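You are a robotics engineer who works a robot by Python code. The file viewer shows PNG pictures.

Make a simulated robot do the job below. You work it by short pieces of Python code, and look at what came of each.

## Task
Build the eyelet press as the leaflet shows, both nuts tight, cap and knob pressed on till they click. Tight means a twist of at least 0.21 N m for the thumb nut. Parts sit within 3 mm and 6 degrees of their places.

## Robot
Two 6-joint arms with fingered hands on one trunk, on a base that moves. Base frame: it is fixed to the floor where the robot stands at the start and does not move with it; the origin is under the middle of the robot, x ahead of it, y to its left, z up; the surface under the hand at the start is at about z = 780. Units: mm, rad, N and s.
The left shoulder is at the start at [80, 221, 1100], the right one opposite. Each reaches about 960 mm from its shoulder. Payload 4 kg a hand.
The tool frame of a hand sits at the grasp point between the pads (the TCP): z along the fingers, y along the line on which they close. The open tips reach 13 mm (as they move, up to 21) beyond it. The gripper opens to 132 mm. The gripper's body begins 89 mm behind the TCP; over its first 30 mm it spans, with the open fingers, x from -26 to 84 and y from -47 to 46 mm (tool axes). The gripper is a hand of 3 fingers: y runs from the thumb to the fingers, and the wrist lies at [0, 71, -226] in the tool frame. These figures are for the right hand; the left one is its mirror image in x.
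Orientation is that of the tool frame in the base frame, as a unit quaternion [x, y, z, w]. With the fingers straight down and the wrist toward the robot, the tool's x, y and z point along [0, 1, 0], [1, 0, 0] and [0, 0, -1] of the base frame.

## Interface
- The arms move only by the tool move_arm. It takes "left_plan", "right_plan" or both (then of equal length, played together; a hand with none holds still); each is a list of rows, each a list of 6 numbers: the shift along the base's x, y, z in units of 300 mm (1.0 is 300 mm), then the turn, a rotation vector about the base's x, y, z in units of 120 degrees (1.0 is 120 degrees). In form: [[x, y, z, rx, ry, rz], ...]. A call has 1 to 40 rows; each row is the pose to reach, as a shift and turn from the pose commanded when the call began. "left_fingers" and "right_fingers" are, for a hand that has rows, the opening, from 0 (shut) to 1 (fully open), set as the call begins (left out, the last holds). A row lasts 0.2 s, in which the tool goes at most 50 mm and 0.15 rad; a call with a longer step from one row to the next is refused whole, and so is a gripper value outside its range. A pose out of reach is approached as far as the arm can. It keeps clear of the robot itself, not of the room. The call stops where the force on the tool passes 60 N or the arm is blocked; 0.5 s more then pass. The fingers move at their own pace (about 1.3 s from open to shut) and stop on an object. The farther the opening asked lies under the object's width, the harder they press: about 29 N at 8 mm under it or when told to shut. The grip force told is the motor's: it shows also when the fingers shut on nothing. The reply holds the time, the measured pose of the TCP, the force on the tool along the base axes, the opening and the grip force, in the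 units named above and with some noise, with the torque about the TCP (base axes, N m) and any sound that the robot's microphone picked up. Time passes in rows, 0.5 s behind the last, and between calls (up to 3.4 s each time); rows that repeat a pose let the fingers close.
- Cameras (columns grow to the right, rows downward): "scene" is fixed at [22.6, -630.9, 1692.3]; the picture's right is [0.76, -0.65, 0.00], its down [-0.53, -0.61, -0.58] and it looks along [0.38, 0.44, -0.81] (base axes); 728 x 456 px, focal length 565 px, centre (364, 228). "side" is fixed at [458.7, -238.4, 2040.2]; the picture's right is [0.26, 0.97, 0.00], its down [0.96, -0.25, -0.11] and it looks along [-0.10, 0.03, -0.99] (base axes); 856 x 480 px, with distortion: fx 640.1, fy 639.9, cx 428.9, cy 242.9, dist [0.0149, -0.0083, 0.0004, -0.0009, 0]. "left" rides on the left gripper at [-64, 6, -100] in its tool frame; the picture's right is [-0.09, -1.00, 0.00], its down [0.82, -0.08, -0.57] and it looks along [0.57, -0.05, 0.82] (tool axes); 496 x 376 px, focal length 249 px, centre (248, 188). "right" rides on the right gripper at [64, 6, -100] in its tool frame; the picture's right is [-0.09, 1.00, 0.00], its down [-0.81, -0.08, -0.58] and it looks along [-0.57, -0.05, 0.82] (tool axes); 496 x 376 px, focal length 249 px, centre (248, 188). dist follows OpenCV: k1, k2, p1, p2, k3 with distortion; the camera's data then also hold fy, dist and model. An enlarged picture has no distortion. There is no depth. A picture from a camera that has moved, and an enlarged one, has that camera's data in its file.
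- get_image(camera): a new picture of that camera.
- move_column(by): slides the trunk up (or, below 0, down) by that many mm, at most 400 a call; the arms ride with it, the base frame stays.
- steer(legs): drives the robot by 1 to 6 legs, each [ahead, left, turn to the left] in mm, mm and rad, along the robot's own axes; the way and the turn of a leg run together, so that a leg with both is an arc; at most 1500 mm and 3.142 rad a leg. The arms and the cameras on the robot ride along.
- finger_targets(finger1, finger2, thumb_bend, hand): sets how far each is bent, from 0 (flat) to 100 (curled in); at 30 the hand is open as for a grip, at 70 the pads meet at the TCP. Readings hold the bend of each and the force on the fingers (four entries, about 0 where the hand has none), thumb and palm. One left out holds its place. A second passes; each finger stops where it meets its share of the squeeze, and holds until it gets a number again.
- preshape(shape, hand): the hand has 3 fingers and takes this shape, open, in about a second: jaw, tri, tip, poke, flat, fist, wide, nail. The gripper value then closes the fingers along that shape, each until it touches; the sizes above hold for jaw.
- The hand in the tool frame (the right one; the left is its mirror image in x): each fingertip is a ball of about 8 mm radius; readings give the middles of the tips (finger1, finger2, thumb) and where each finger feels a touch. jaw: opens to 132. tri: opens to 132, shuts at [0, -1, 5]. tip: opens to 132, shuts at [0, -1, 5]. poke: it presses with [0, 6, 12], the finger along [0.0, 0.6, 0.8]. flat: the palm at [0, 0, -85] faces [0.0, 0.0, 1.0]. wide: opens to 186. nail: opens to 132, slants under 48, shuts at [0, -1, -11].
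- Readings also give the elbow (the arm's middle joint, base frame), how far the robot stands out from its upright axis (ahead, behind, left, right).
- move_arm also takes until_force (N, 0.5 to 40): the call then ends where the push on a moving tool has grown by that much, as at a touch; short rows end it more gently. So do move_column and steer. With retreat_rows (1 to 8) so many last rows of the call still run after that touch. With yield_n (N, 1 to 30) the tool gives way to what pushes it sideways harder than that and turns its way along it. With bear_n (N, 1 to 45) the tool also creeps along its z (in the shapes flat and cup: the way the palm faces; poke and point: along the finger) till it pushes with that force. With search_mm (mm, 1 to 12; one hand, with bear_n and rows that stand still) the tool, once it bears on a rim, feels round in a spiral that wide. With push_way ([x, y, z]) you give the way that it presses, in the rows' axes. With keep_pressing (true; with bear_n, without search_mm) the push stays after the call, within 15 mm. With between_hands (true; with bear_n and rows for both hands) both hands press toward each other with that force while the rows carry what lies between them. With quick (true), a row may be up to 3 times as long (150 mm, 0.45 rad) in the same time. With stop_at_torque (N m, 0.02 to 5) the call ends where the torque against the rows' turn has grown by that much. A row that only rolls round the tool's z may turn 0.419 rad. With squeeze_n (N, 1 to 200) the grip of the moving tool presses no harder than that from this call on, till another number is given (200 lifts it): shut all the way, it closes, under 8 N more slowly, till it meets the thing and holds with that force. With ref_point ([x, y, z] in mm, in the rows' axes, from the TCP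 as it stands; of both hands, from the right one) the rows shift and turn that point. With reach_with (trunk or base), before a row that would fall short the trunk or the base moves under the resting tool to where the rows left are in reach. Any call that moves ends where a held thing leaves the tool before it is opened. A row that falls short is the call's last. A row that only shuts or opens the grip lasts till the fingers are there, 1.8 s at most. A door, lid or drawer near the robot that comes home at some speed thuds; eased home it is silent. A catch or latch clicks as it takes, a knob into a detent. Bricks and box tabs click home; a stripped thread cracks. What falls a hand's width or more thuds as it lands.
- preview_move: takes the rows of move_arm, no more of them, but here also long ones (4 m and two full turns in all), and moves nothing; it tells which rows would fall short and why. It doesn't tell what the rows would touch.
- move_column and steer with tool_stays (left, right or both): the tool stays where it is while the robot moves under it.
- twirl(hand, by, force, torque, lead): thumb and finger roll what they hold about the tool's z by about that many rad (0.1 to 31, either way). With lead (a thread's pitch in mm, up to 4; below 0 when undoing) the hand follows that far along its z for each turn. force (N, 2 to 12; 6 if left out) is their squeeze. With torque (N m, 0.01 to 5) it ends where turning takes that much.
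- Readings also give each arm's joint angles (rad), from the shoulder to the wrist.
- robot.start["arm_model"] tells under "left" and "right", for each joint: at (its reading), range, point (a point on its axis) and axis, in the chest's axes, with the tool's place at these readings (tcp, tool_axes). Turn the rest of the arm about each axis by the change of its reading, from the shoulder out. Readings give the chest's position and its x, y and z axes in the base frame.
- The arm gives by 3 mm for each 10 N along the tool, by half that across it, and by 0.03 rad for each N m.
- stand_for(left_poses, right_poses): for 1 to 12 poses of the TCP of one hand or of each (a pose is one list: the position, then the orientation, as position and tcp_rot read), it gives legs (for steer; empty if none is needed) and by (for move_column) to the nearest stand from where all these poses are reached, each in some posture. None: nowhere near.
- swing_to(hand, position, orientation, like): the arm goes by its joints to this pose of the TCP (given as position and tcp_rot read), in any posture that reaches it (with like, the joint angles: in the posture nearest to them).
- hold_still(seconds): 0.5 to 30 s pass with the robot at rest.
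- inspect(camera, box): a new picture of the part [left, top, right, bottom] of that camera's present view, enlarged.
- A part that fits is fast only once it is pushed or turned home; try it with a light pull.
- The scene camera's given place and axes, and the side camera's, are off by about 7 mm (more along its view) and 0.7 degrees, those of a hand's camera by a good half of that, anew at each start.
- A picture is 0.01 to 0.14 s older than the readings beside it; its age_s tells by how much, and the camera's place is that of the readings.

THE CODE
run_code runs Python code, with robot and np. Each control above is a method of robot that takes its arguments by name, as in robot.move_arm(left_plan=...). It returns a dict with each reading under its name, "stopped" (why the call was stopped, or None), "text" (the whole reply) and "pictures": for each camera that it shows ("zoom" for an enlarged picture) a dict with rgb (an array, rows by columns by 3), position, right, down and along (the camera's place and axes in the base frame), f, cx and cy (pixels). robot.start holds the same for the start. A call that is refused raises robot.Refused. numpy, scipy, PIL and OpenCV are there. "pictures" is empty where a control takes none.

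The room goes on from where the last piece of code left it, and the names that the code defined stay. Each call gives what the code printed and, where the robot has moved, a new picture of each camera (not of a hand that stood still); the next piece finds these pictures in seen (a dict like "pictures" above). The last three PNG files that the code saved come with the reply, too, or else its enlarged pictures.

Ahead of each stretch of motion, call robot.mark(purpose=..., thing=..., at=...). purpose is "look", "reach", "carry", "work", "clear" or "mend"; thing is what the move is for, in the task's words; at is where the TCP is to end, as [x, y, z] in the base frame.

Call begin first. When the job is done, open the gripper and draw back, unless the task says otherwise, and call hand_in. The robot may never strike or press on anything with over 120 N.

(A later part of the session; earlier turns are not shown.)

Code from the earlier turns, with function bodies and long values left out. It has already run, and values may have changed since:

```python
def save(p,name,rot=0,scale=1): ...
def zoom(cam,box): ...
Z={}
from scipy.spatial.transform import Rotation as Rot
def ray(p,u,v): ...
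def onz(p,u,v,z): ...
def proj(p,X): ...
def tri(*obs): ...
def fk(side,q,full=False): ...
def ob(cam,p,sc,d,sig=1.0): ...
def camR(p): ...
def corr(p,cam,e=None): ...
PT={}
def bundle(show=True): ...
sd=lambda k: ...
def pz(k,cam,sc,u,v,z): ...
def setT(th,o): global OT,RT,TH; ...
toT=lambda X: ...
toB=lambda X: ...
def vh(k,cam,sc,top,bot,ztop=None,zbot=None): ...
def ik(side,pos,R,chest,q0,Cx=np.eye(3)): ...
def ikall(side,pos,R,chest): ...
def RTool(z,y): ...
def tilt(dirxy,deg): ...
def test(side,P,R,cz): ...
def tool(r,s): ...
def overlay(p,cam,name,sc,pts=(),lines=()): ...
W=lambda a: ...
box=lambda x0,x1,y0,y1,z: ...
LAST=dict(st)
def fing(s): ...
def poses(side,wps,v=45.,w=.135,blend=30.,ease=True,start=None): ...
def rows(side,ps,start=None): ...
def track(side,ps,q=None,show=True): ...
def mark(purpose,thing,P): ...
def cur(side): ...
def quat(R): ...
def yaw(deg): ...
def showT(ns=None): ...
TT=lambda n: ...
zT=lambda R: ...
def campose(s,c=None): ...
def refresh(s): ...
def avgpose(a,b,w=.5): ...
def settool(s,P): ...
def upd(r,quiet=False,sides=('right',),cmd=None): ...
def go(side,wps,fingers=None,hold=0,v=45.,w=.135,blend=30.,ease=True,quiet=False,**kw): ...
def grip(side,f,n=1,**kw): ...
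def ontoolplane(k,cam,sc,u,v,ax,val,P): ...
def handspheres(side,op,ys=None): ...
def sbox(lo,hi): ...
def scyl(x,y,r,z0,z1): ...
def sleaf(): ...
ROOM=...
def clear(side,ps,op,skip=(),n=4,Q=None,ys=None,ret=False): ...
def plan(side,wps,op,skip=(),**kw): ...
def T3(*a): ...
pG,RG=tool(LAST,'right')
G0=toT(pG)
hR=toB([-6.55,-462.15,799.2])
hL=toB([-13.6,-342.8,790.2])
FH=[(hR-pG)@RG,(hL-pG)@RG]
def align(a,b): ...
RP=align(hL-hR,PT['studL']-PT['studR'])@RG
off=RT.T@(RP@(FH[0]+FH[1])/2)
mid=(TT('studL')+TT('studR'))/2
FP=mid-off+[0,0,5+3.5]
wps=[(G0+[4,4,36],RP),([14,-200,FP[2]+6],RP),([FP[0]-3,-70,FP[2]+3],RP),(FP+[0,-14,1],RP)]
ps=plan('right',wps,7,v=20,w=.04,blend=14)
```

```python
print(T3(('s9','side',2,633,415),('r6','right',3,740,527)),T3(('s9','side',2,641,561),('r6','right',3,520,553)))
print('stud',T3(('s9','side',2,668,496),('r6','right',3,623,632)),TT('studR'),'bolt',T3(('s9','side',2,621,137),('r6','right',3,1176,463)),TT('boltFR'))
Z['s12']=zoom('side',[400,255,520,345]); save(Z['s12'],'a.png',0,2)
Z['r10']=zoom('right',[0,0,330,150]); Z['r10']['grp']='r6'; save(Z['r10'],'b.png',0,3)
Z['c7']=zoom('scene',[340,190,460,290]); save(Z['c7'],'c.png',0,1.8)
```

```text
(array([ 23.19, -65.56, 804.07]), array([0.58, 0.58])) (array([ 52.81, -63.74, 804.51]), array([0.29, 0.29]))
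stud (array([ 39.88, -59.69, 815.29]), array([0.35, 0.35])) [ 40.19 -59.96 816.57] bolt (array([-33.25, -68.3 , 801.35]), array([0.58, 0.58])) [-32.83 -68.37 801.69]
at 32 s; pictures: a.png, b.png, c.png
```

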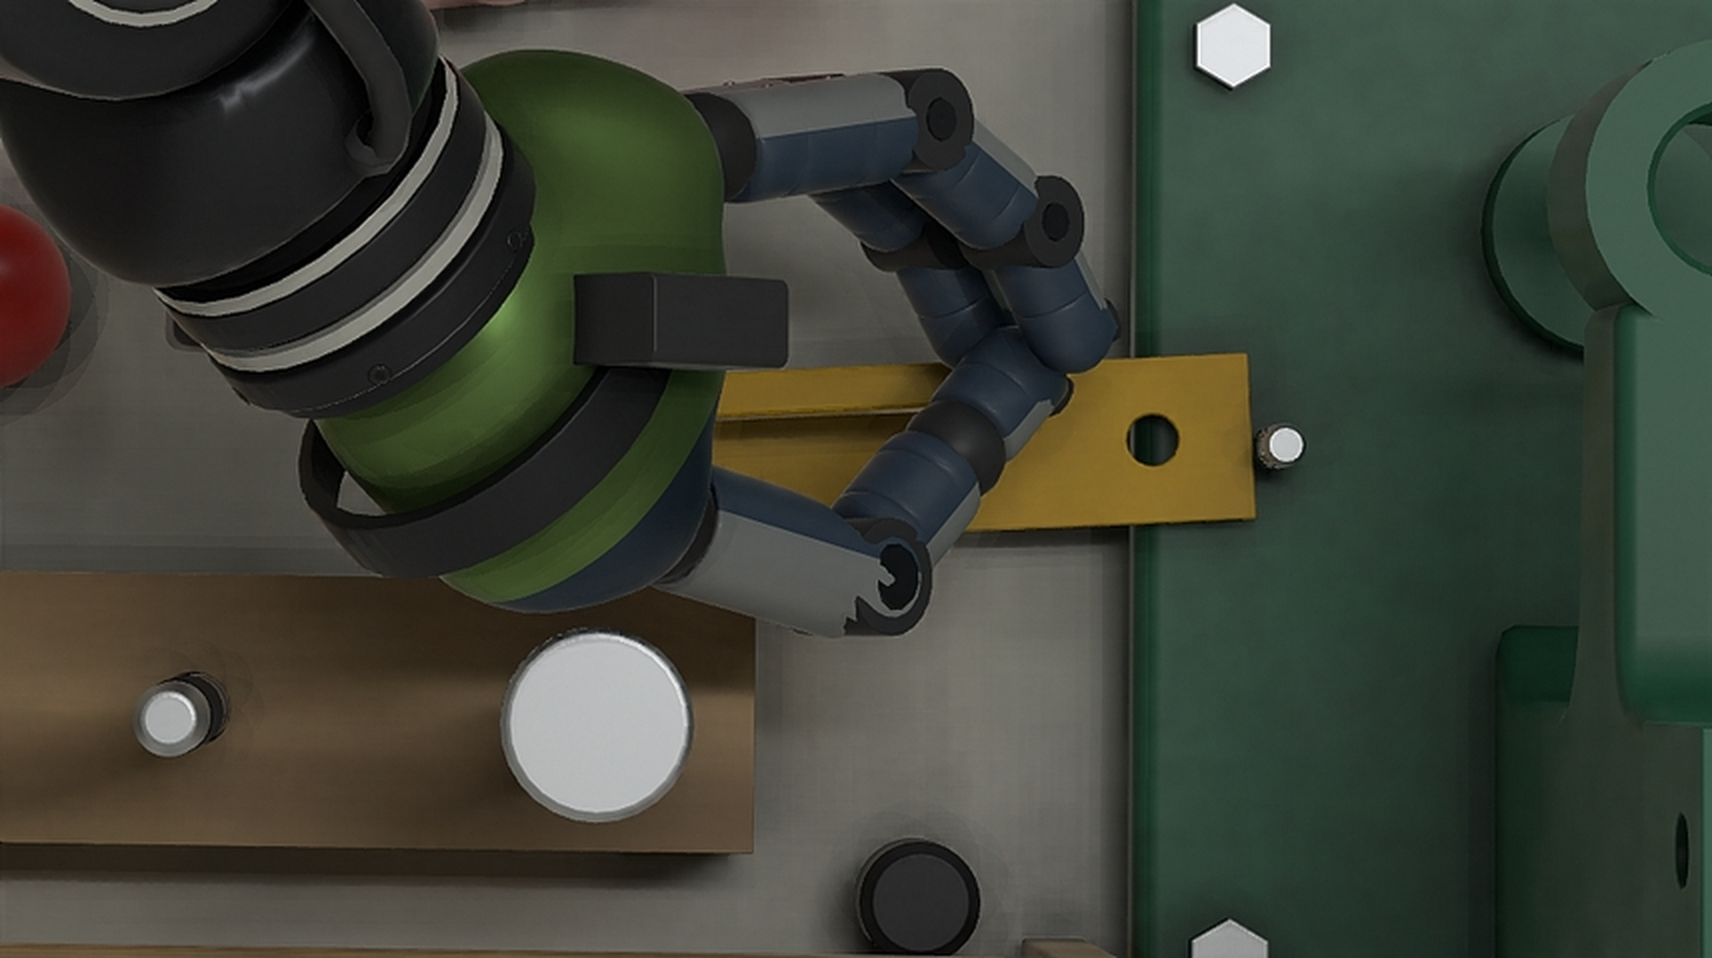

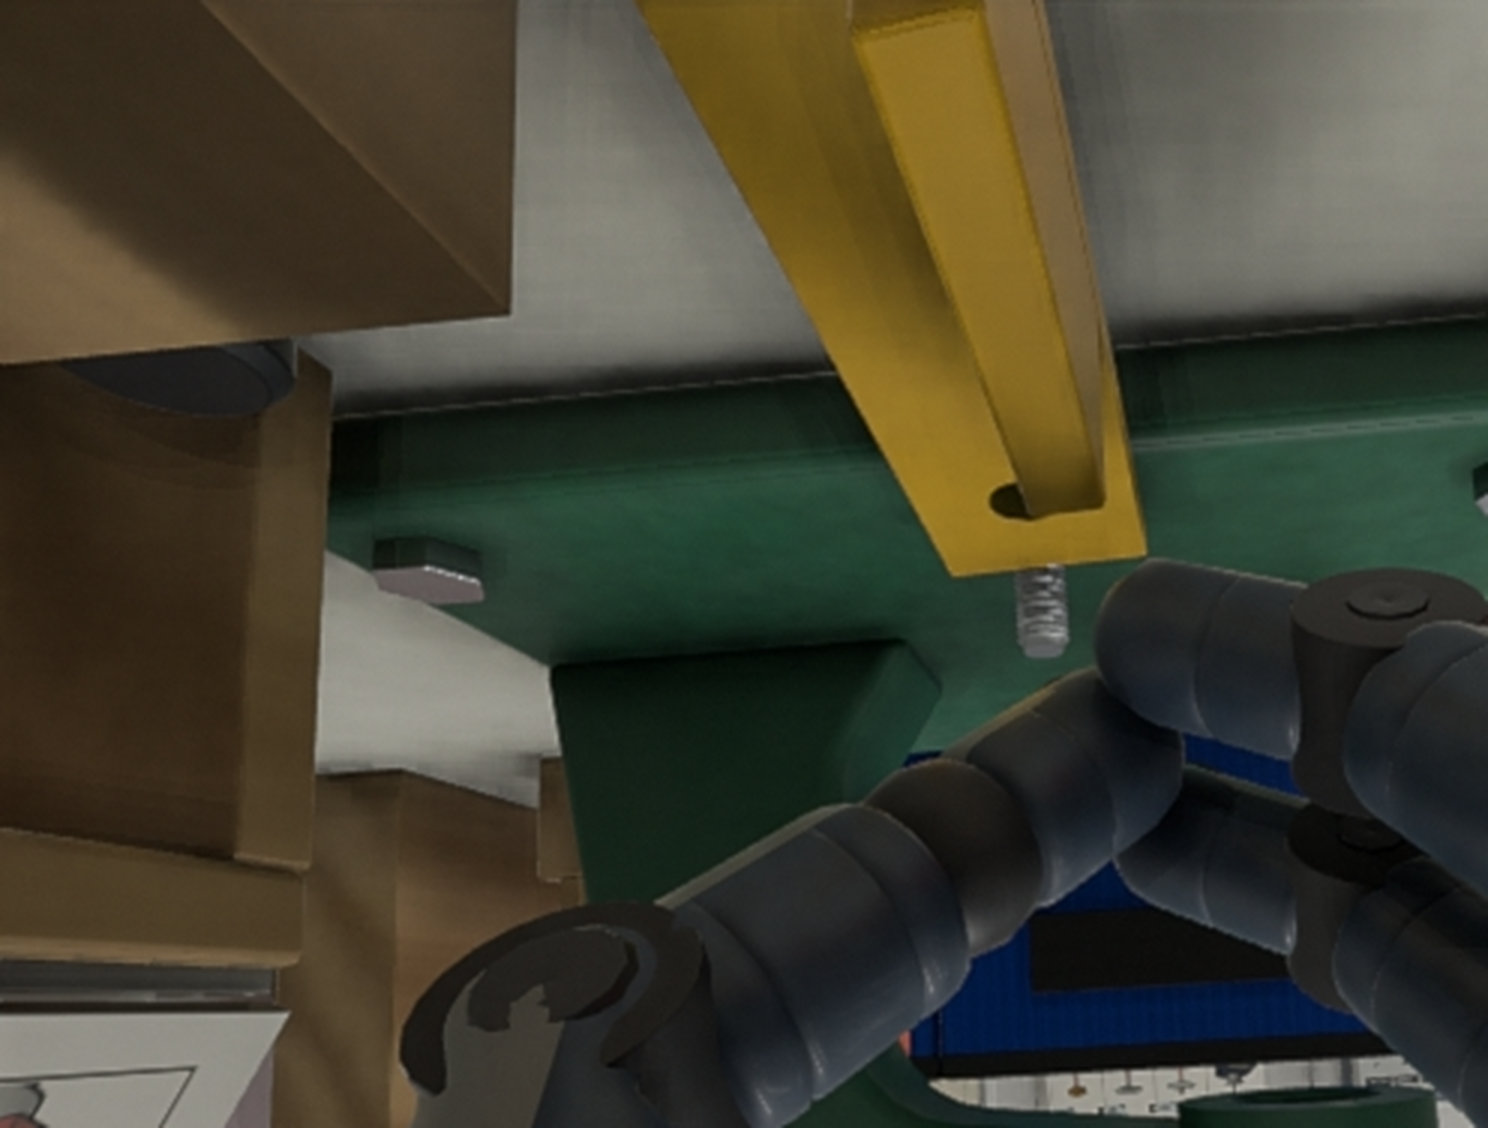

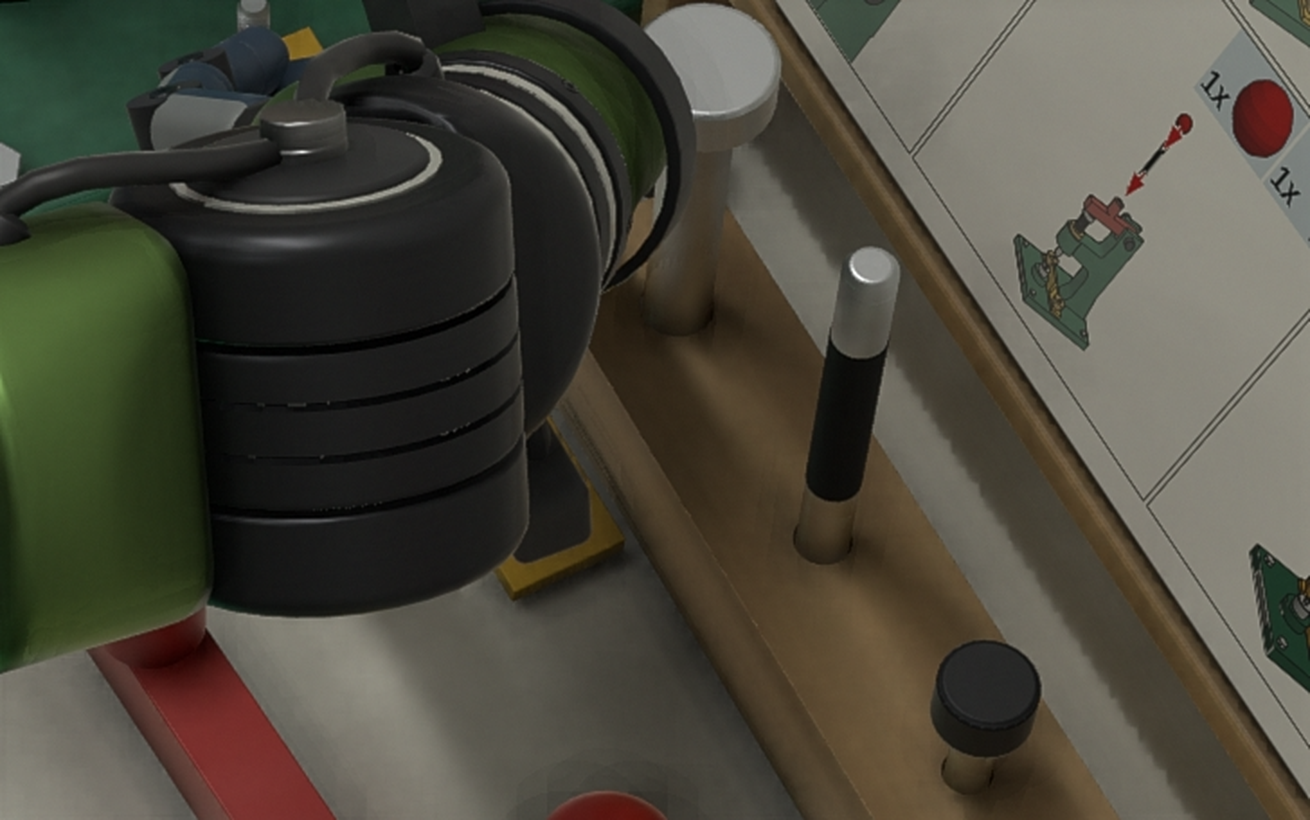

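```python
a=toT(pz('c7','scene',1.8,511,589,786.2)); b=toT(pz('c7','scene',1.8,622,539,786.2)); print(a,b)
Rc=(a+b)/2; Lc=np.array([38.0,-64.65,804.6]); u=(Lc-Rc); print(np.linalg.norm(u)); u/=np.linalg.norm(u)
fx=np.cross(u,[0,0,1]); fx/=np.linalg.norm(fx); fz=np.cross(fx,u); FR=np.array([fx,u,fz]).T; FC=(Lc+Rc)/2   # centre of plate top
print(np.degrees(np.arctan2(-u[0],u[1])),np.degrees(np.arcsin(u[2])),FC)
ribtop=lambda y,x:FC+FR@[x,y,24.1]
overlay(Z['r10'],'right','a.png',2,pts=[toB(ribtop(y,x)) for y in(-26,26) for x in(-15,-7.6)])
def Rrel(phi): return np.array([[0,-np.cos(np.radians(phi)),-np.sin(np.radians(phi))],[-1,0,0],[0,np.sin(np.radians(phi)),-np.cos(np.radians(phi))]]).T
ROOM['fence']=lambda P:sbox([-15,-78,-5],[15,78,0])((P-FC)@FR); ROOM['rib']=lambda P:sbox([-15,-26,-5],[-7.6,26,24])((P-FC)@FR)
for phi,dx,op in[(44,10,38),(44,14,44),(44,0,20)]:
    Rg=RT@FR@Rrel(phi); tipc=FC+FR@[-11.3-dx,-1,-4.7+9+8.3]; G=tipc-5.3*zT(Rg); print(phi,dx,op,G)
    clear('right',[(toB(G),Rg)],op,n=7)
    ys=[11-dx,11-dx,11+dx]
    clear('right',[(toB(G),Rg)],op,n=5,ys=ys,skip=['rib'])
    Rp=RT@Rrel(phi); Pp=np.array([40.1,0,819+4.7])+FR.T@(G-FC); print(Pp); clear('right',[(toB(Pp),Rp)],op,n=5,ys=ys,skip=['rib','fence'])
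```

```text
[  32.9  -219.12  786.2 ] [  62.24 -217.67  786.2 ]
155.1351074556044
3.5632606505245814 6.811674613417527 [  42.79 -141.52  795.4 ]
44 10 38 [  21.94 -149.43  811.14]
clear: [('ram', (-9.4, 'th', 0)), ('rack', (-6.6, 'th', 0)), ('knob', (-6.5, 'cam', 0)), ('levboss', (4.1, 'f1', 0)), ('fence', (4.9, 'thtip', 0)), ('rib', (5.1, 'thtip', 0)), ('lever', (5.3, 'f1', 0))]
clear: [('ram', (-6.8, 'th', 0)), ('knob', (-6.5, 'cam', 0)), ('rack', (-3.8, 'th', 0)), ('fence', (0.5, 'f1tip', 0)), ('table', (9.4, 'f1tip', 0))]
[ 18.8   -4.68 840.11]
clear: [('head', (2.1, 'f2', 0)), ('col', (7.7, 'th', 0)), ('boss', (9.7, 'f1tip', 0)), ('arm', (15.8, 'th', 0)), ('plate', (23.8, 'f1tip', 0))]
44 14 44 [  17.95 -149.68  811.14]
clear: [('knob', (-7.2, 'cam', 0)), ('ram', (-6.3, 'th', 0)), ('rack', (-5.1, 'th', 0)), ('levboss', (-0.4, 'f1', 0)), ('lever', (-0.1, 'f1', 0)), ('rib', (4.1, 'thtip', 0)), ('fence', (4.9, 'thtip', 0))]
clear: [('knob', (-7.2, 'cam', 0)), ('ram', (-5.1, 'th', 0)), ('rack', (-2.8, 'th', 0)), ('fence', (0.5, 'f1tip', 0)), ('table', (9.4, 'f1tip', 0))]
[ 14.8   -4.68 840.11]
clear: [('head', (3.9, 'f2', 0)), ('col', (9.1, 'th', 0)), ('boss', (9.7, 'f1tip', 0)), ('arm', (15.8, 'th', 0)), ('plate', (23.8, 'f1tip', 0))]
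44 0 20 [  31.92 -148.81  811.14]
clear: [('ram', (-14.5, 'th', 0)), ('rack', (-9.0, 'th', 0)), ('knob', (-2.6, 'cam', 0)), ('rod', (0.8, 'palm', 0)), ('fence', (4.9, 'thtip', 0)), ('rib', (6.1, 'thtip', 0)), ('table', (9.4, 'f1tip', 0))]
clear: [('ram', (-11.0, 'th', 0)), ('rack', (-6.1, 'th', 0)), ('knob', (-2.6, 'cam', 0)), ('fence', (0.5, 'f1tip', 0)), ('rod', (0.8, 'palm', 0))]
[ 28.8   -4.68 840.11]
clear: [('head', (-0.3, 'f2', 0)), ('col', (4.3, 'th', 0)), ('boss', (9.7, 'f1tip', 0)), ('arm', (15.8, 'th', 0)), ('plate', (23.8, 'f1tip', 0))]
at 32 s; pictures: a.png
```

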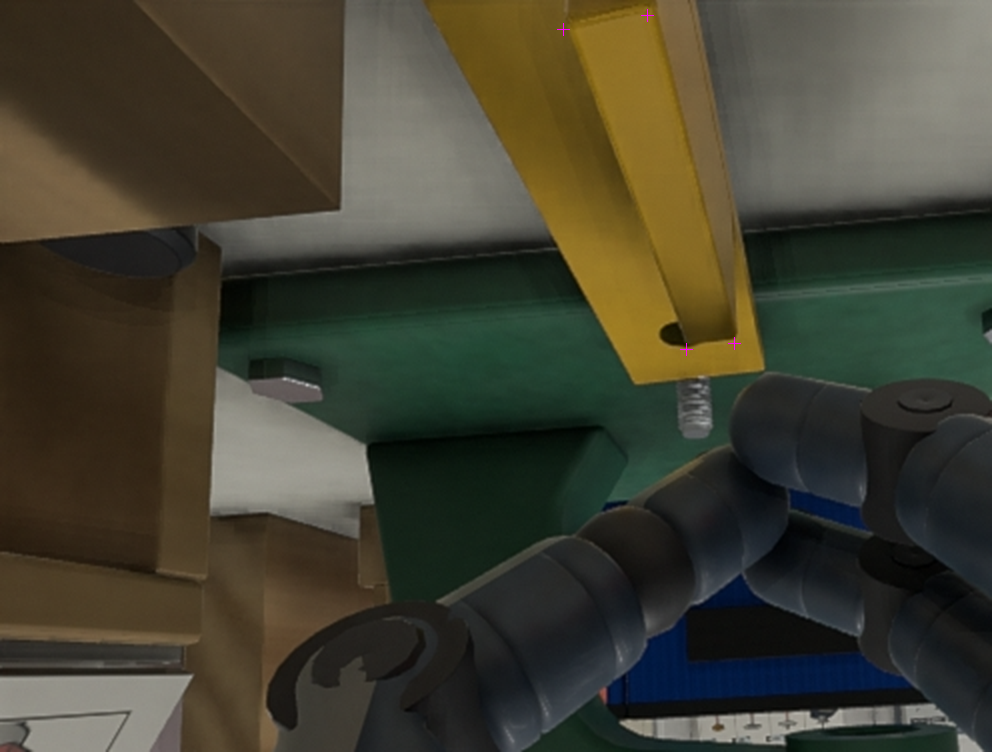

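```python
ROOM['ram']=scyl(*TT('ramtop')[:2],8.5,820,912); ROOM['ramhead']=scyl(*TT('ramtop')[:2],17,899,912)
kc=TT('knob'); ROOM['knob']=lambda P:np.linalg.norm(P-kc,axis=1)-17
la=(TT('levR1')+TT('levR2'))/2; lb=(TT('leverend1')+TT('leverend2'))/2; lu=(lb-la)*[1,1,0]; LL=np.linalg.norm(lu); lu/=LL; LR=np.array([np.cross(lu,[0,0,1]),lu,[0,0,1]]).T
ROOM['lever']=lambda P:sbox([-10,0,-24],[10,LL,0])((P-la)@LR)
out=[]
for phi in(30,34,38,41,44):
  for psi in(0,-5,-10,-15):
    for dx in(0,4,8,12):
      op=7.4+2*dx+6
      Rg=yaw(psi)@RT@FR@Rrel(phi); tipc=FC+FR@[-11.3-dx,-1,-4.7+9+8.3]; G=tipc-5.3*zT(Rg)
      o=[a for a in clear('right',[(toB(G),Rg)],op,ret=True,skip=['rib','fence'])]
      out.append((phi,psi,dx,o[0][1][0],o[:3]))
for phi in(30,34,38,41,44):
  for psi in(0,-5,-10,-15):
    print(max([o for o in out if o[0]==phi and o[1]==psi],key=lambda o:o[3]))
```

```text
(30, 0, 12, -3.4, [('rack', (-3.4, 'th', 0)), ('ram', (4.7, 'th', 0)), ('levboss', (5.5, 'f1', 0))])
(30, -5, 12, -2.8, [('rack', (-2.8, 'th', 0)), ('ram', (5.1, 'th', 0)), ('levboss', (5.5, 'f1', 0))])
(30, -10, 12, -1.6, [('rack', (-1.6, 'th', 0)), ('ram', (6.7, 'th', 0)), ('levboss', (6.8, 'f1', 0))])
(30, -15, 12, -0.2, [('rack', (-0.2, 'th', 0)), ('levboss', (8.7, 'f1', 0)), ('ram', (9.3, 'th', 0))])
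(34, 0, 12, -3.8, [('rack', (-3.8, 'th', 0)), ('ram', (3.3, 'th', 0)), ('levboss', (4.1, 'f1', 0))])
(34, -5, 12, -2.9, [('rack', (-2.9, 'th', 0)), ('levboss', (3.5, 'f1', 0)), ('ram', (4.4, 'th', 0))])
(34, -10, 12, -1.7, [('rack', (-1.7, 'th', 0)), ('levboss', (4.5, 'f1', 0)), ('ram', (6.6, 'th', 0))])
(34, -15, 12, -0.1, [('rack', (-0.1, 'th', 0)), ('levboss', (5.1, 'f1', 0)), ('ram', (9.8, 'th', 0))])
(38, 0, 12, -4.1, [('rack', (-4.1, 'th', 0)), ('ram', (2.2, 'th', 0)), ('levboss', (3.2, 'f1', 0))])
(38, -5, 12, -3.0, [('rack', (-3.0, 'th', 0)), ('levboss', (2.2, 'f1', 0)), ('ram', (3.9, 'th', 0))])
(38, -10, 12, -1.7, [('rack', (-1.7, 'th', 0)), ('levboss', (1.6, 'f1', 0)), ('ram', (6.8, 'th', 0))])
(38, -15, 12, -0.0, [('rack', (-0.0, 'th', 0)), ('levboss', (1.9, 'f1', 0)), ('table', (10.3, 'f1tip', 0))])
(41, 0, 12, -4.5, [('rack', (-4.5, 'th', 0)), ('ram', (1.6, 'th', 0)), ('levboss', (2.7, 'f1', 0))])
(41, -5, 12, -3.4, [('rack', (-3.4, 'th', 0)), ('levboss', (1.4, 'f1', 0)), ('ram', (3.7, 'th', 0))])
(41, -10, 12, -1.8, [('rack', (-1.8, 'th', 0)), ('levboss', (-0.2, 'f1', 0)), ('ram', (7.0, 'th', 0))])
(41, -15, 12, -0.2, [('levboss', (-0.2, 'f1', 0)), ('rack', (0.1, 'th', 0)), ('table', (9.9, 'f1tip', 0))])
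(44, 0, 12, -5.3, [('rack', (-5.3, 'th', 0)), ('knob', (0.8, 'cam', 0)), ('ram', (1.1, 'th', 0))])
(44, -5, 12, -3.9, [('rack', (-3.9, 'th', 0)), ('levboss', (0.7, 'f1', 0)), ('knob', (1.3, 'cam', 0))])
(44, -10, 12, -2.2, [('rack', (-2.2, 'th', 0)), ('levboss', (-1.4, 'f1', 0)), ('knob', (5.7, 'cam', 0))])
(44, -15, 8, -1.5, [('rack', (-1.5, 'th', 0)), ('levboss', (1.7, 'f1', 0)), ('ram', (9.1, 'th', 0))])
at 32 s; pictures: none, as the robot has not moved
```

```python
Rg=RT@FR@Rrel(40); tipc=FC+FR@[-11.3-7,11,-4.7+9+8]; G=tipc-5.3*zT(Rg); print(G)
wps=[(G+[0,6,24],Rg),(G,Rg)]
ps=poses('right',wps,v=10,blend=8); clear('right',ps[2:],29,n=6)
mark('mend','fence',G)
r=grip('right',29/132)
r=go('right',wps,v=10,blend=8,until_force=4)
if not r['stopped']: r=grip('right',0,squeeze_n=9)
Z['r5']=zoom('right',[130,60,370,242]); save(Z['r5'],'a.png',0,2.4)
```

```text
[  24.17 -137.07  812.55]
clear: [('rack', (-1.5, 'th', 3)), ('rib', (3.6, 'thtip', 3)), ('ram', (4.5, 'th', 3)), ('fence', (4.6, 'thtip', 3)), ('ramhead', (6.3, 'palm', 0)), ('table', (11.1, 'f1tip', 3))]
t 33.3 stopped: None
right T [  22.84 -117.25  845.9 ] z [-0.009, 0.724, -0.689] y [-1.0, -0.017, -0.004] F [ 0.16 -0.58  0.5 ] M [-0.05 -0.01 -0.01] open 28.7 grip 0.0 q [ 0.24 -0.29  1.62 -2.15  0.71 -0.26]
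  > right_mean force: [-0.2, -0.02, 0.16]
  > right joints allow a turn about the tool's z of: [0.698, -2.269]
right bend [61.0, 61.0, 61.0] ff [0.1, 0.0, 0.1, 0.1, 0.1, 0.0] tips [[12.0, 22.2, 5.5], [-12.3, 22.8, 4.5], [0.2, -22.7, 3.4]]
t 35.7 stopped: None
right T [  24.23 -137.82  814.01] z [-0.044, 0.727, -0.685] y [-0.998, -0.061, -0.001] F [0.99 0.17 1.1 ] M [-0.03 -0.04  0.  ] open 29.2 grip 0.1 q [ 0.34 -0.23  1.47 -2.03  0.79 -0.47]
  > right_touch: [-, -, [8.8, -40.5, -18.2]]
  > right joints allow a turn about the tool's z of: [0.873, -2.269]
t 37.5 stopped: None
right T [  25.03 -137.11  812.26] z [-0.045, 0.727, -0.685] y [-0.998, -0.062, -0.0] F [-1.21 -0.13  0.2 ] M [0.   0.03 0.02] open 5.4 grip 9.0 q [ 0.34 -0.23  1.47 -2.03  0.79 -0.47]
  > right_mean force: [0.13, 0.07, 0.16]
  > right_touch: [[11.3, -0.4, 5.5], [-11.9, -0.1, 4.3], [0.3, -7.6, 3.9]]
  > right joints allow a turn about the tool's z of: [0.873, -2.269]
right bend [71.0, 71.0, 66.0] ff [3.7, 4.0, 0.1, 0.1, 7.9, 0.0] tips [[11.4, 5.8, 4.7], [-11.8, 5.9, 5.1], [0.0, -14.5, 4.0]]
at 38 s; pictures: scene, right, side, a.png
```

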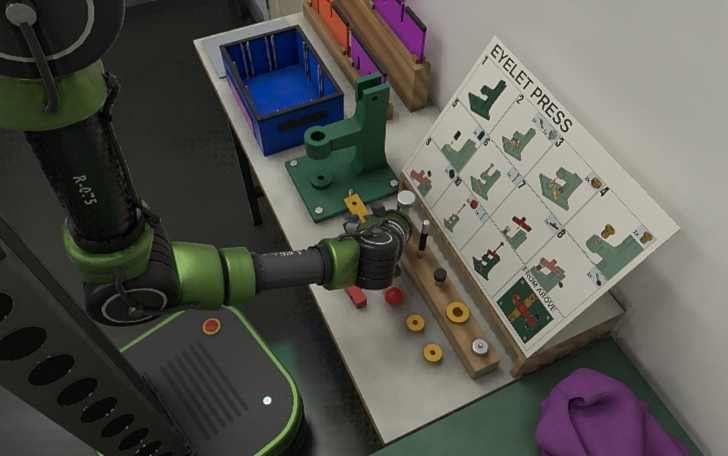

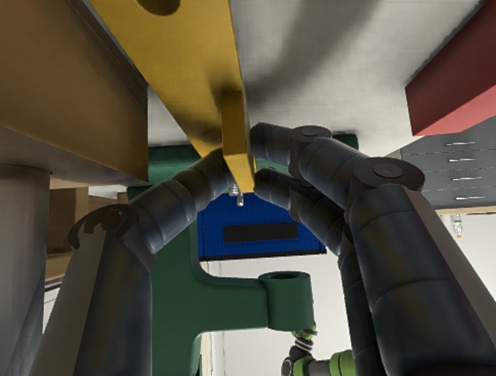

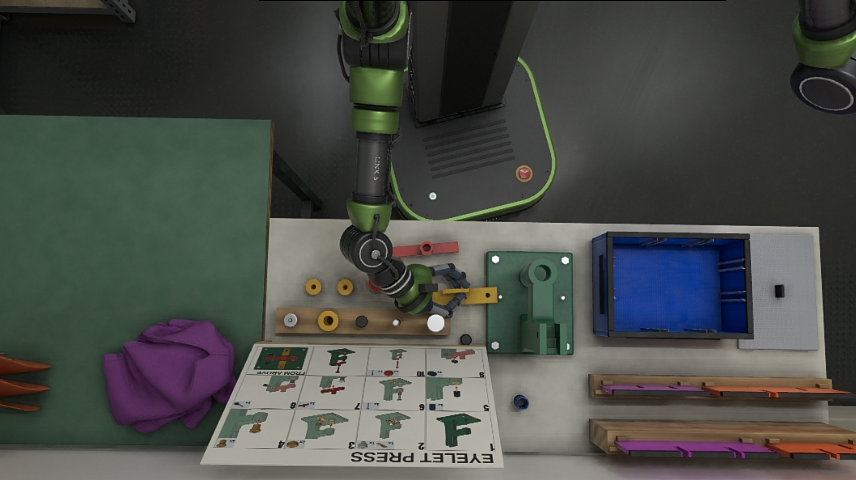

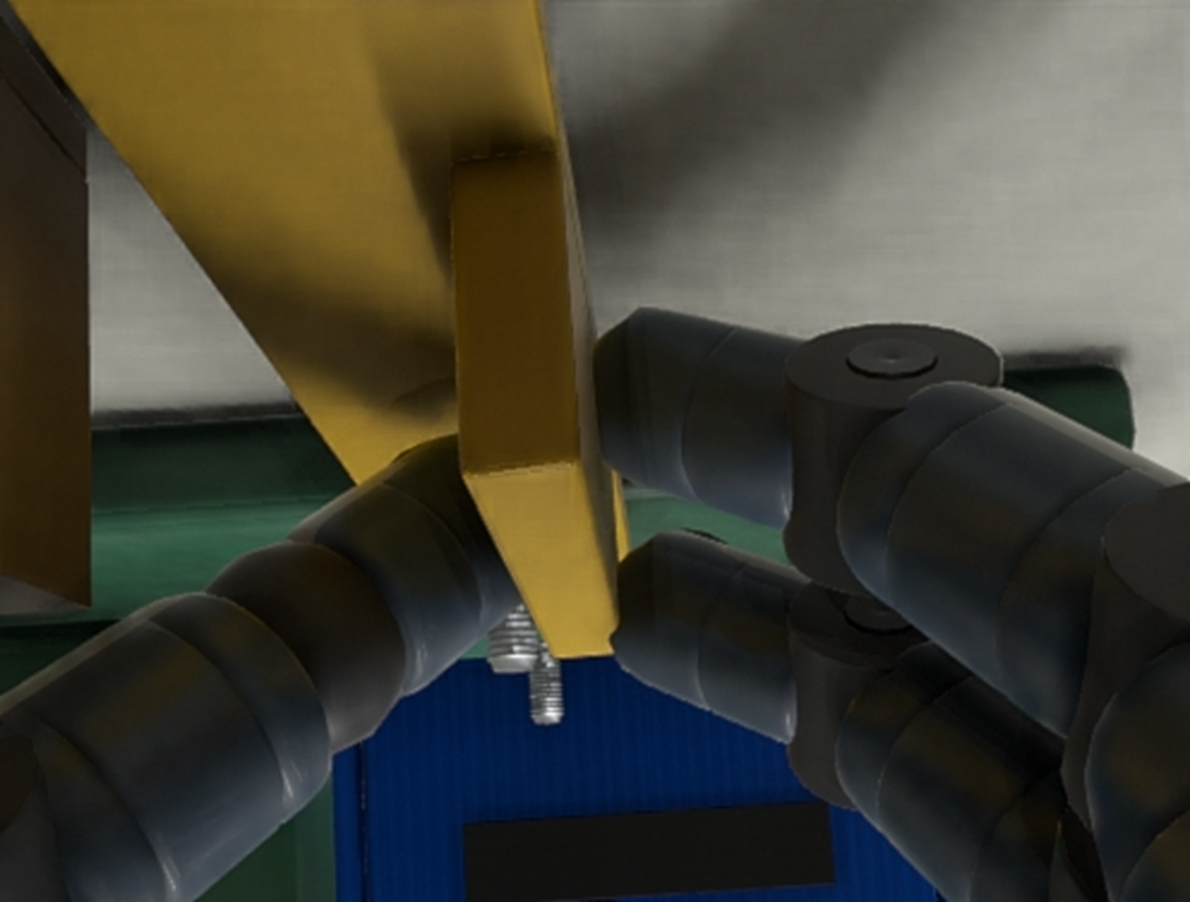

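```python
G0,Rg=cur('right')
wps=[(G0+[-23,0,.5],None),(G0+[-23,30,3],None)]
clear('right',poses('right',wps,v=12,blend=5),7,n=5,skip=['fence','rib'])
mark('mend','fence',wps[-1][0])
r=go('right',wps,v=12,blend=5); fing('right')
r=grip('right',26/132)
Z['r5']=zoom('right',[110,20,400,240]); save(Z['r5'],'a.png',0,3)
Z['s12']=zoom('side',[400,255,520,345]); save(Z['s12'],'b.png',0,2)
```

```text
clear: [('rack', (5.6, 'th', 0)), ('levboss', (5.9, 'f1', 2)), ('table', (11.5, 'f1tip', 0)), ('lever', (12.5, 'f1', 2)), ('ram', (12.9, 'th', 0))]
t 39.2 stopped: None
right T [   1.87 -109.08  815.92] z [-0.044, 0.727, -0.686] y [-0.998, -0.06, -0.001] F [ 1.02 -2.21  1.5 ] M [-0.   -0.02 -0.03] open 5.4 grip 8.8 q [ 0.22 -0.29  1.52 -2.04  0.69 -0.4 ]
  > right_touch: [[11.3, 0.4, 5.2], [-10.5, 0.1, 3.7], [0.0, -7.7, 4.6]]
  > right joints allow a turn about the tool's z of: [0.698, -2.443]
right bend [71.0, 71.0, 66.0] ff [4.3, 4.2, 0.0, 0.1, 8.8, 0.1] tips [[11.4, 5.8, 4.7], [-11.8, 5.9, 5.1], [0.0, -14.5, 4.0]]
t 40.3 stopped: None
right T [   0.71 -108.67  815.46] z [-0.044, 0.727, -0.685] y [-0.998, -0.061, 0.0] F [-0.18 -0.47  0.4 ] M [ 0.   -0.01  0.01] open 27.3 grip 0.1 q [ 0.22 -0.29  1.52 -2.04  0.69 -0.4 ]
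  > right_mean force: [-0.02, -0.45, 0.55]
  > right joints allow a turn about the tool's z of: [0.698, -2.443]
right bend [62.0, 63.0, 62.0] ff [0.1, 0.1, 0.0, 0.0, 0.0, 0.0] tips [[12.2, 20.6, 5.4], [-12.2, 20.7, 5.0], [-0.2, -22.4, 3.1]]
at 40 s; pictures: scene, right, side, a.png, b.png
```

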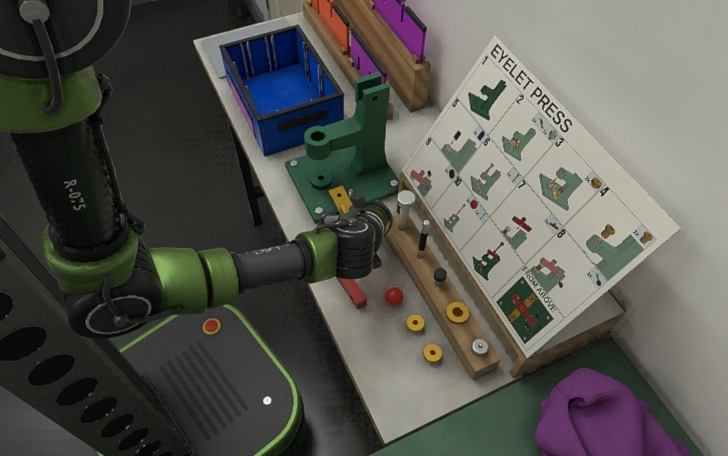

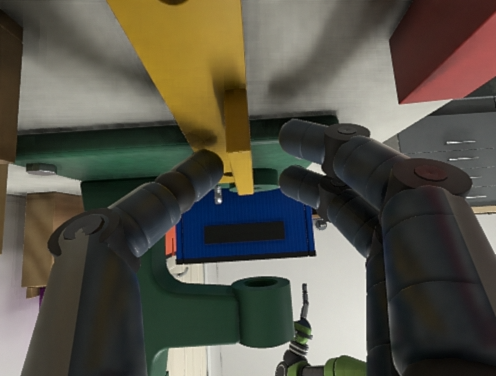

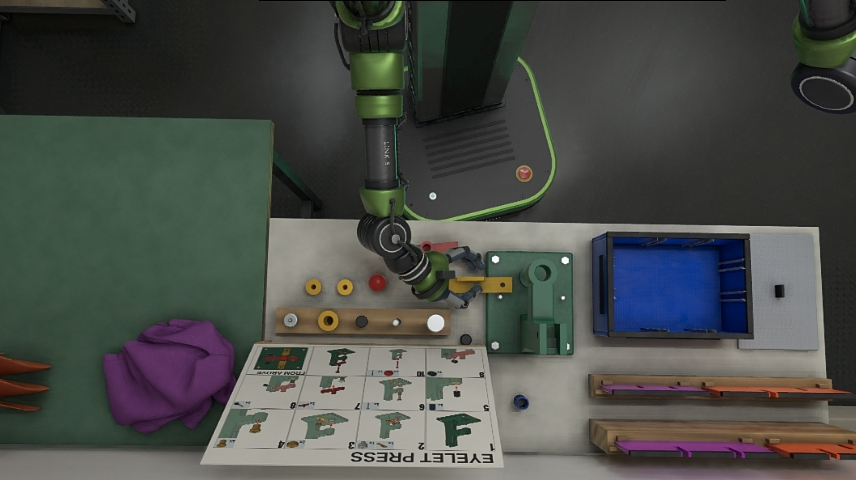

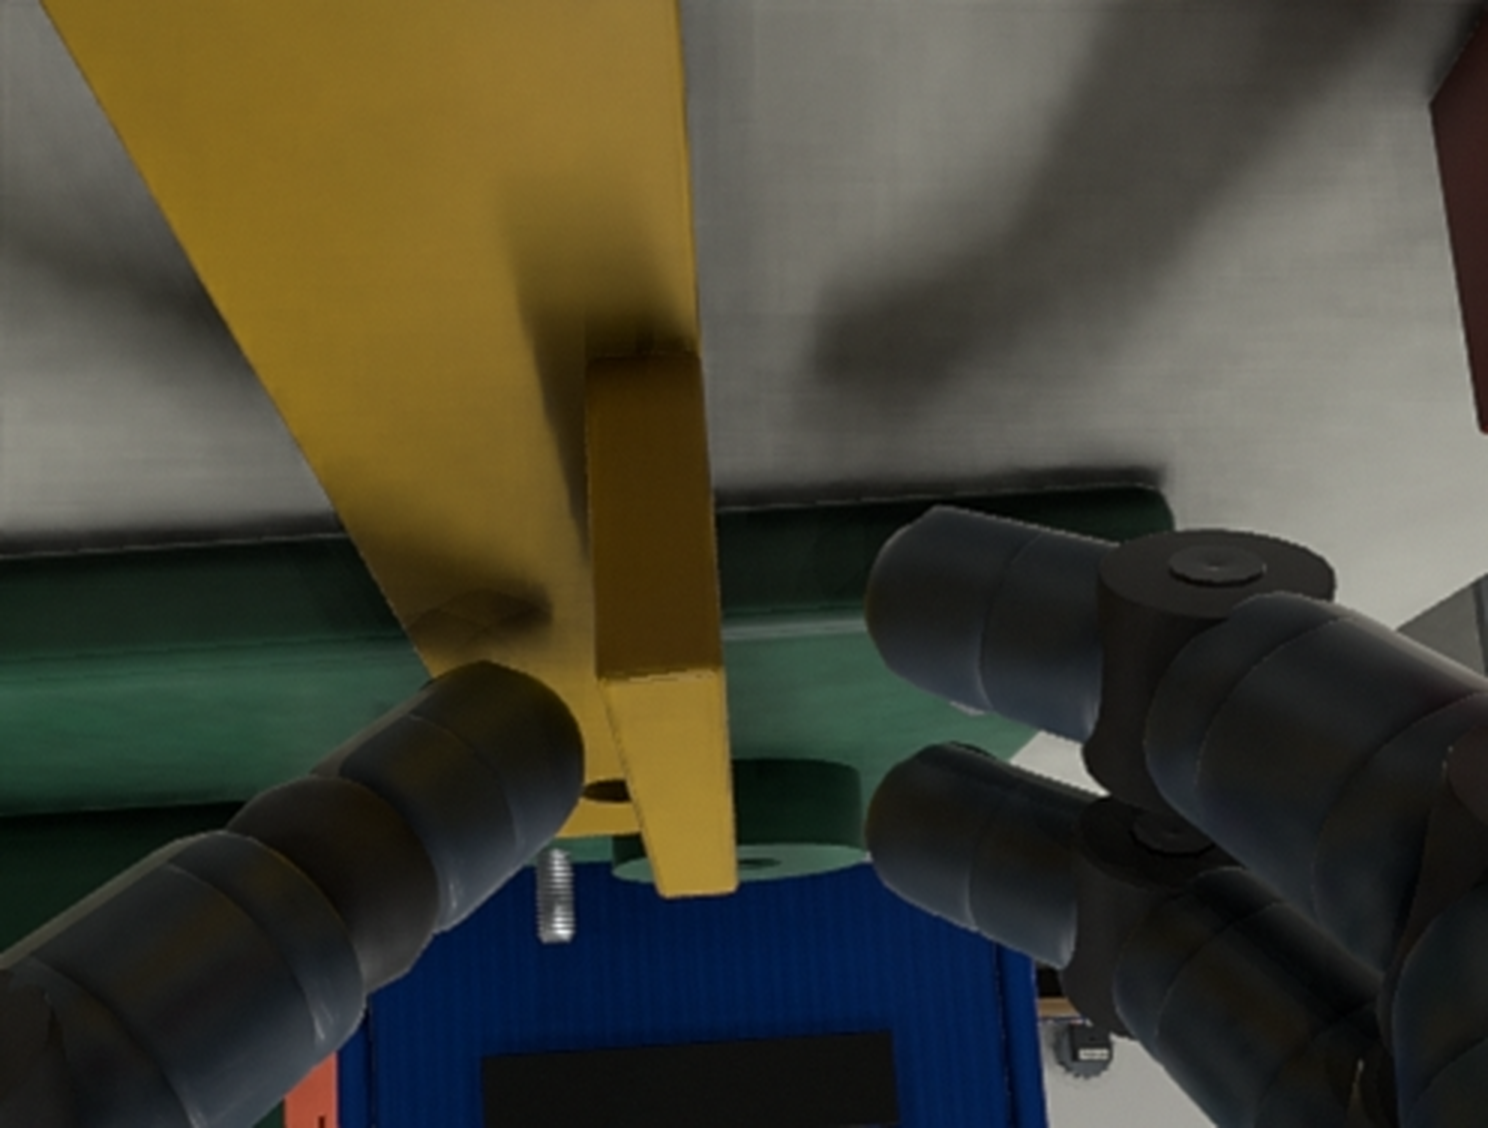

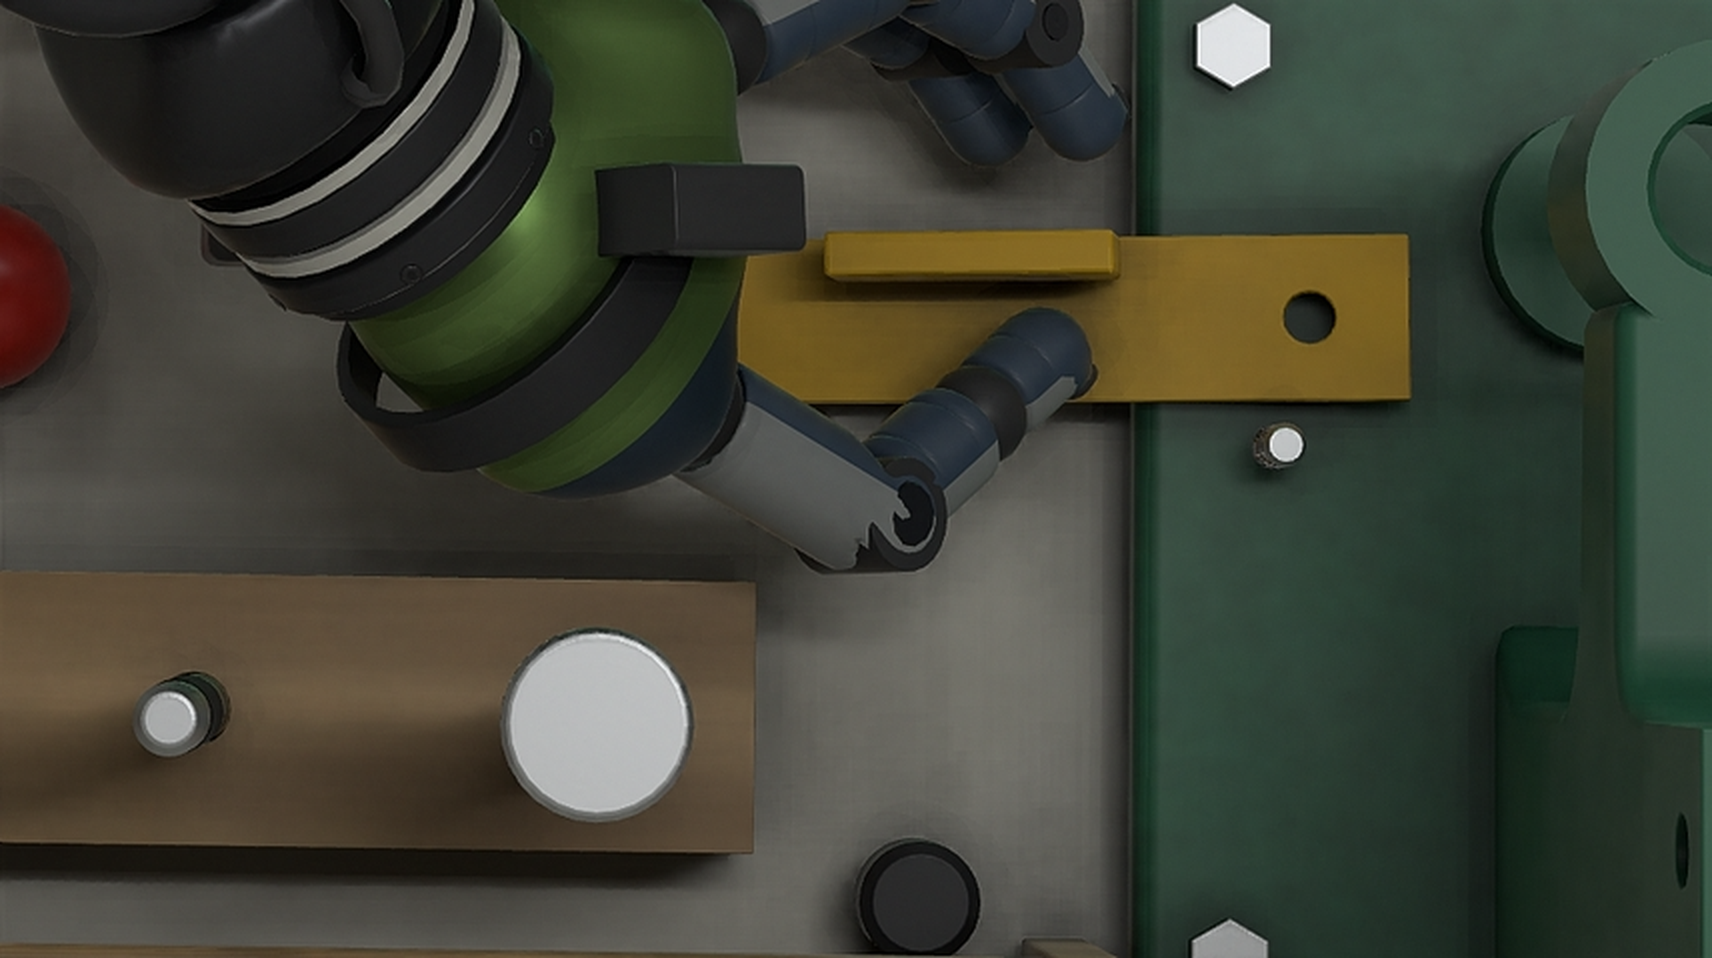

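```python
c=[T3(('s12','side',2,*a),('r5','right',3,*b)) for a,b in[((828,232),(722,668)),((828,275),(599,680)),((1112,230),(735,891)),((1112,273),(662,896)),((1310,317),(612,790))]]
for x in c: print(x)
c=[x[0] for x in c]; rc=np.mean(c[:4],0)
e1=toT(pz('s12','side',2,1410,400,808));e2=toT(pz('s12','side',2,800,401,792)); yw=np.degrees(np.arctan2(-(e1-e2)[0],(e1-e2)[1])); print(e1,e2,yw)
pitch=np.degrees(np.arcsin(15.2/(-85-(e1[1]-153.5)))); print(pitch)
FR=yaw(yw)@Rot.from_rotvec([np.radians(pitch),0,0]).as_matrix(); FC=rc-FR@[-11.3,0,24.0]; print(FC, FC+FR@[0,60,0], FC+FR@[0,-77.5,-4.7])
for phi,dx,op in[(43,7,26),(44,7,26),(44,5,24)]:
    Rg=RT@FR@Rrel(phi); tipc=FC+FR@[-11.3-dx,-1,-4.7+9+8.3]; G=tipc-4.6*zT(Rg); print(phi,dx,op,G)
    clear('right',[(toB(G),Rg)],op,n=7)
    ys=[11-dx,11-dx,11+dx]
    Rp=RT@Rrel(phi); Pp=np.array([40.1,0,819+4.7])+FR.T@(G-FC); print(Pp); clear('right',[(toB(Pp),Rp)],op,n=5,ys=ys,skip=['rib','fence'])
    clear('right',[(toB(Pp-[0,0,8]),Rp)],22,n=5,skip=['rib','fence'])
```

```text
(array([   2.79, -142.64,  817.21]), array([0.89, 0.89]))
(array([  10.58, -142.46,  817.38]), array([0.85, 0.85]))
(array([  1.99, -92.29, 825.64]), array([0.82, 0.82]))
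(array([  9.55, -92.17, 825.64]), array([0.95, 0.95]))
(array([ 16.39, -54.39, 806.74]), array([0.47, 0.47]))
[ 31.56 -36.38 808.  ] [  33.35 -146.03  792.  ] 0.9330738693263747
8.33306354089808
[  17.47 -113.73  797.72] [ 16.51 -54.37 806.42] [  18.71 -189.72  781.84]
43 7 26 [  -0.72 -120.43  812.92]
clear: [('rib', (2.1, 'thtip', 0)), ('lever', (3.8, 'f1', 0)), ('fence', (4.4, 'thtip', 0)), ('levboss', (6.0, 'f1', 0)), ('table', (11.2, 'f1tip', 0)), ('rack', (16.2, 'th', 0)), ('knob', (24.6, 'cam', 0))]
[ 21.8   -4.14 839.66]
clear: [('head', (0.3, 'f2', 0)), ('col', (5.8, 'th', 0)), ('boss', (9.3, 'f1tip', 0)), ('arm', (14.8, 'th', 0)), ('plate', (23.4, 'f1tip', 0))]
clear: [('boss', (1.3, 'f1tip', 0)), ('col', (5.5, 'th', 0)), ('head', (6.1, 'f2', 0)), ('plate', (15.4, 'f1tip', 0)), ('foot', (20.1, 'th', 0))]
44 7 26 [  -0.72 -120.48  812.86]
clear: [('rib', (2.1, 'thtip', 0)), ('lever', (3.6, 'f1', 0)), ('fence', (4.4, 'thtip', 0)), ('levboss', (4.8, 'f1', 0)), ('table', (11.0, 'f1tip', 0)), ('rack', (15.7, 'th', 0)), ('knob', (23.0, 'cam', 0))]
[ 21.8   -4.2  839.61]
clear: [('head', (1.1, 'f2', 0)), ('col', (6.2, 'th', 0)), ('boss', (9.2, 'f1tip', 0)), ('arm', (15.8, 'th', 0)), ('plate', (23.3, 'f1tip', 0))]
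clear: [('boss', (1.2, 'f1tip', 0)), ('col', (5.9, 'th', 0)), ('head', (7.2, 'f2', 0)), ('plate', (15.3, 'f1tip', 0)), ('foot', (19.9, 'th', 0))]
44 5 24 [   1.28 -120.45  812.86]
clear: [('rib', (3.1, 'thtip', 0)), ('fence', (4.4, 'thtip', 0)), ('levboss', (5.8, 'f1', 0)), ('lever', (5.9, 'f1', 0)), ('table', (11.0, 'f1tip', 0)), ('rack', (14.6, 'th', 0)), ('knob', (22.3, 'cam', 0))]
[ 23.8   -4.2  839.61]
clear: [('head', (0.6, 'f2', 0)), ('col', (5.5, 'th', 0)), ('boss', (9.2, 'f1tip', 0)), ('arm', (15.8, 'th', 0)), ('plate', (23.3, 'f1tip', 0))]
clear: [('boss', (1.2, 'f1tip', 0)), ('col', (4.6, 'th', 0)), ('head', (6.5, 'f2', 0)), ('plate', (15.3, 'f1tip', 0)), ('foot', (18.8, 'th', 0))]
at 40 s; pictures: none, as the robot has not moved
```

```python
Rg=RT@FR@Rrel(45); tipc=FC+FR@[-11.3-6,-1.2,-4.7+16.6]; G=tipc-4.6*zT(Rg); print(G)
mark('mend','fence',G)
r=go('right',[(G,Rg)],v=6,w=.05,until_force=4)
r=grip('right',0,squeeze_n=13)
Z['r5']=zoom('right',[110,20,400,240]); save(Z['r5'],'a.png',0,3)
Z['s12']=zoom('side',[400,255,520,345]); save(Z['s12'],'b.png',0,2)
```

```text
[   0.28 -120.61  812.07]
t 41.9 stopped: None
right T [  -0.25 -120.65  811.88] z [-0.014, 0.8, -0.6] y [-1.0, -0.017, 0.001] F [ 0.11 -0.39 -0.3 ] M [-0.04 -0.   -0.03] open 27.3 grip 0.1 q [ 0.33 -0.28  1.44 -1.84  0.76 -0.55]
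  > right joints allow a turn about the tool's z of: [1.222, -2.269]
t 44.0 stopped: None
right T [  -0.12 -120.77  811.48] z [-0.014, 0.799, -0.601] y [-1.0, -0.017, 0.001] F [ 0.2  -0.36  0.2 ] M [-0.02  0.06 -0.02] open 6.5 grip 12.8 q [ 0.33 -0.28  1.44 -1.84  0.76 -0.55]
  > right_mean force: [-0.15, -0.05, 0.25]
  > right_touch: [[11.2, -1.1, 5.4], [-11.8, -1.3, 4.0], [-0.4, -9.6, 2.7]]
  > right joints allow a turn about the tool's z of: [1.222, -2.269]
right bend [71.0, 71.0, 65.0] ff [6.4, 4.6, 0.1, 0.0, 10.9, 0.0] tips [[11.4, 5.9, 5.3], [-12.2, 3.8, 3.6], [-0.4, -15.1, 3.5]]
at 44 s; pictures: scene, right, side, a.png, b.png
```

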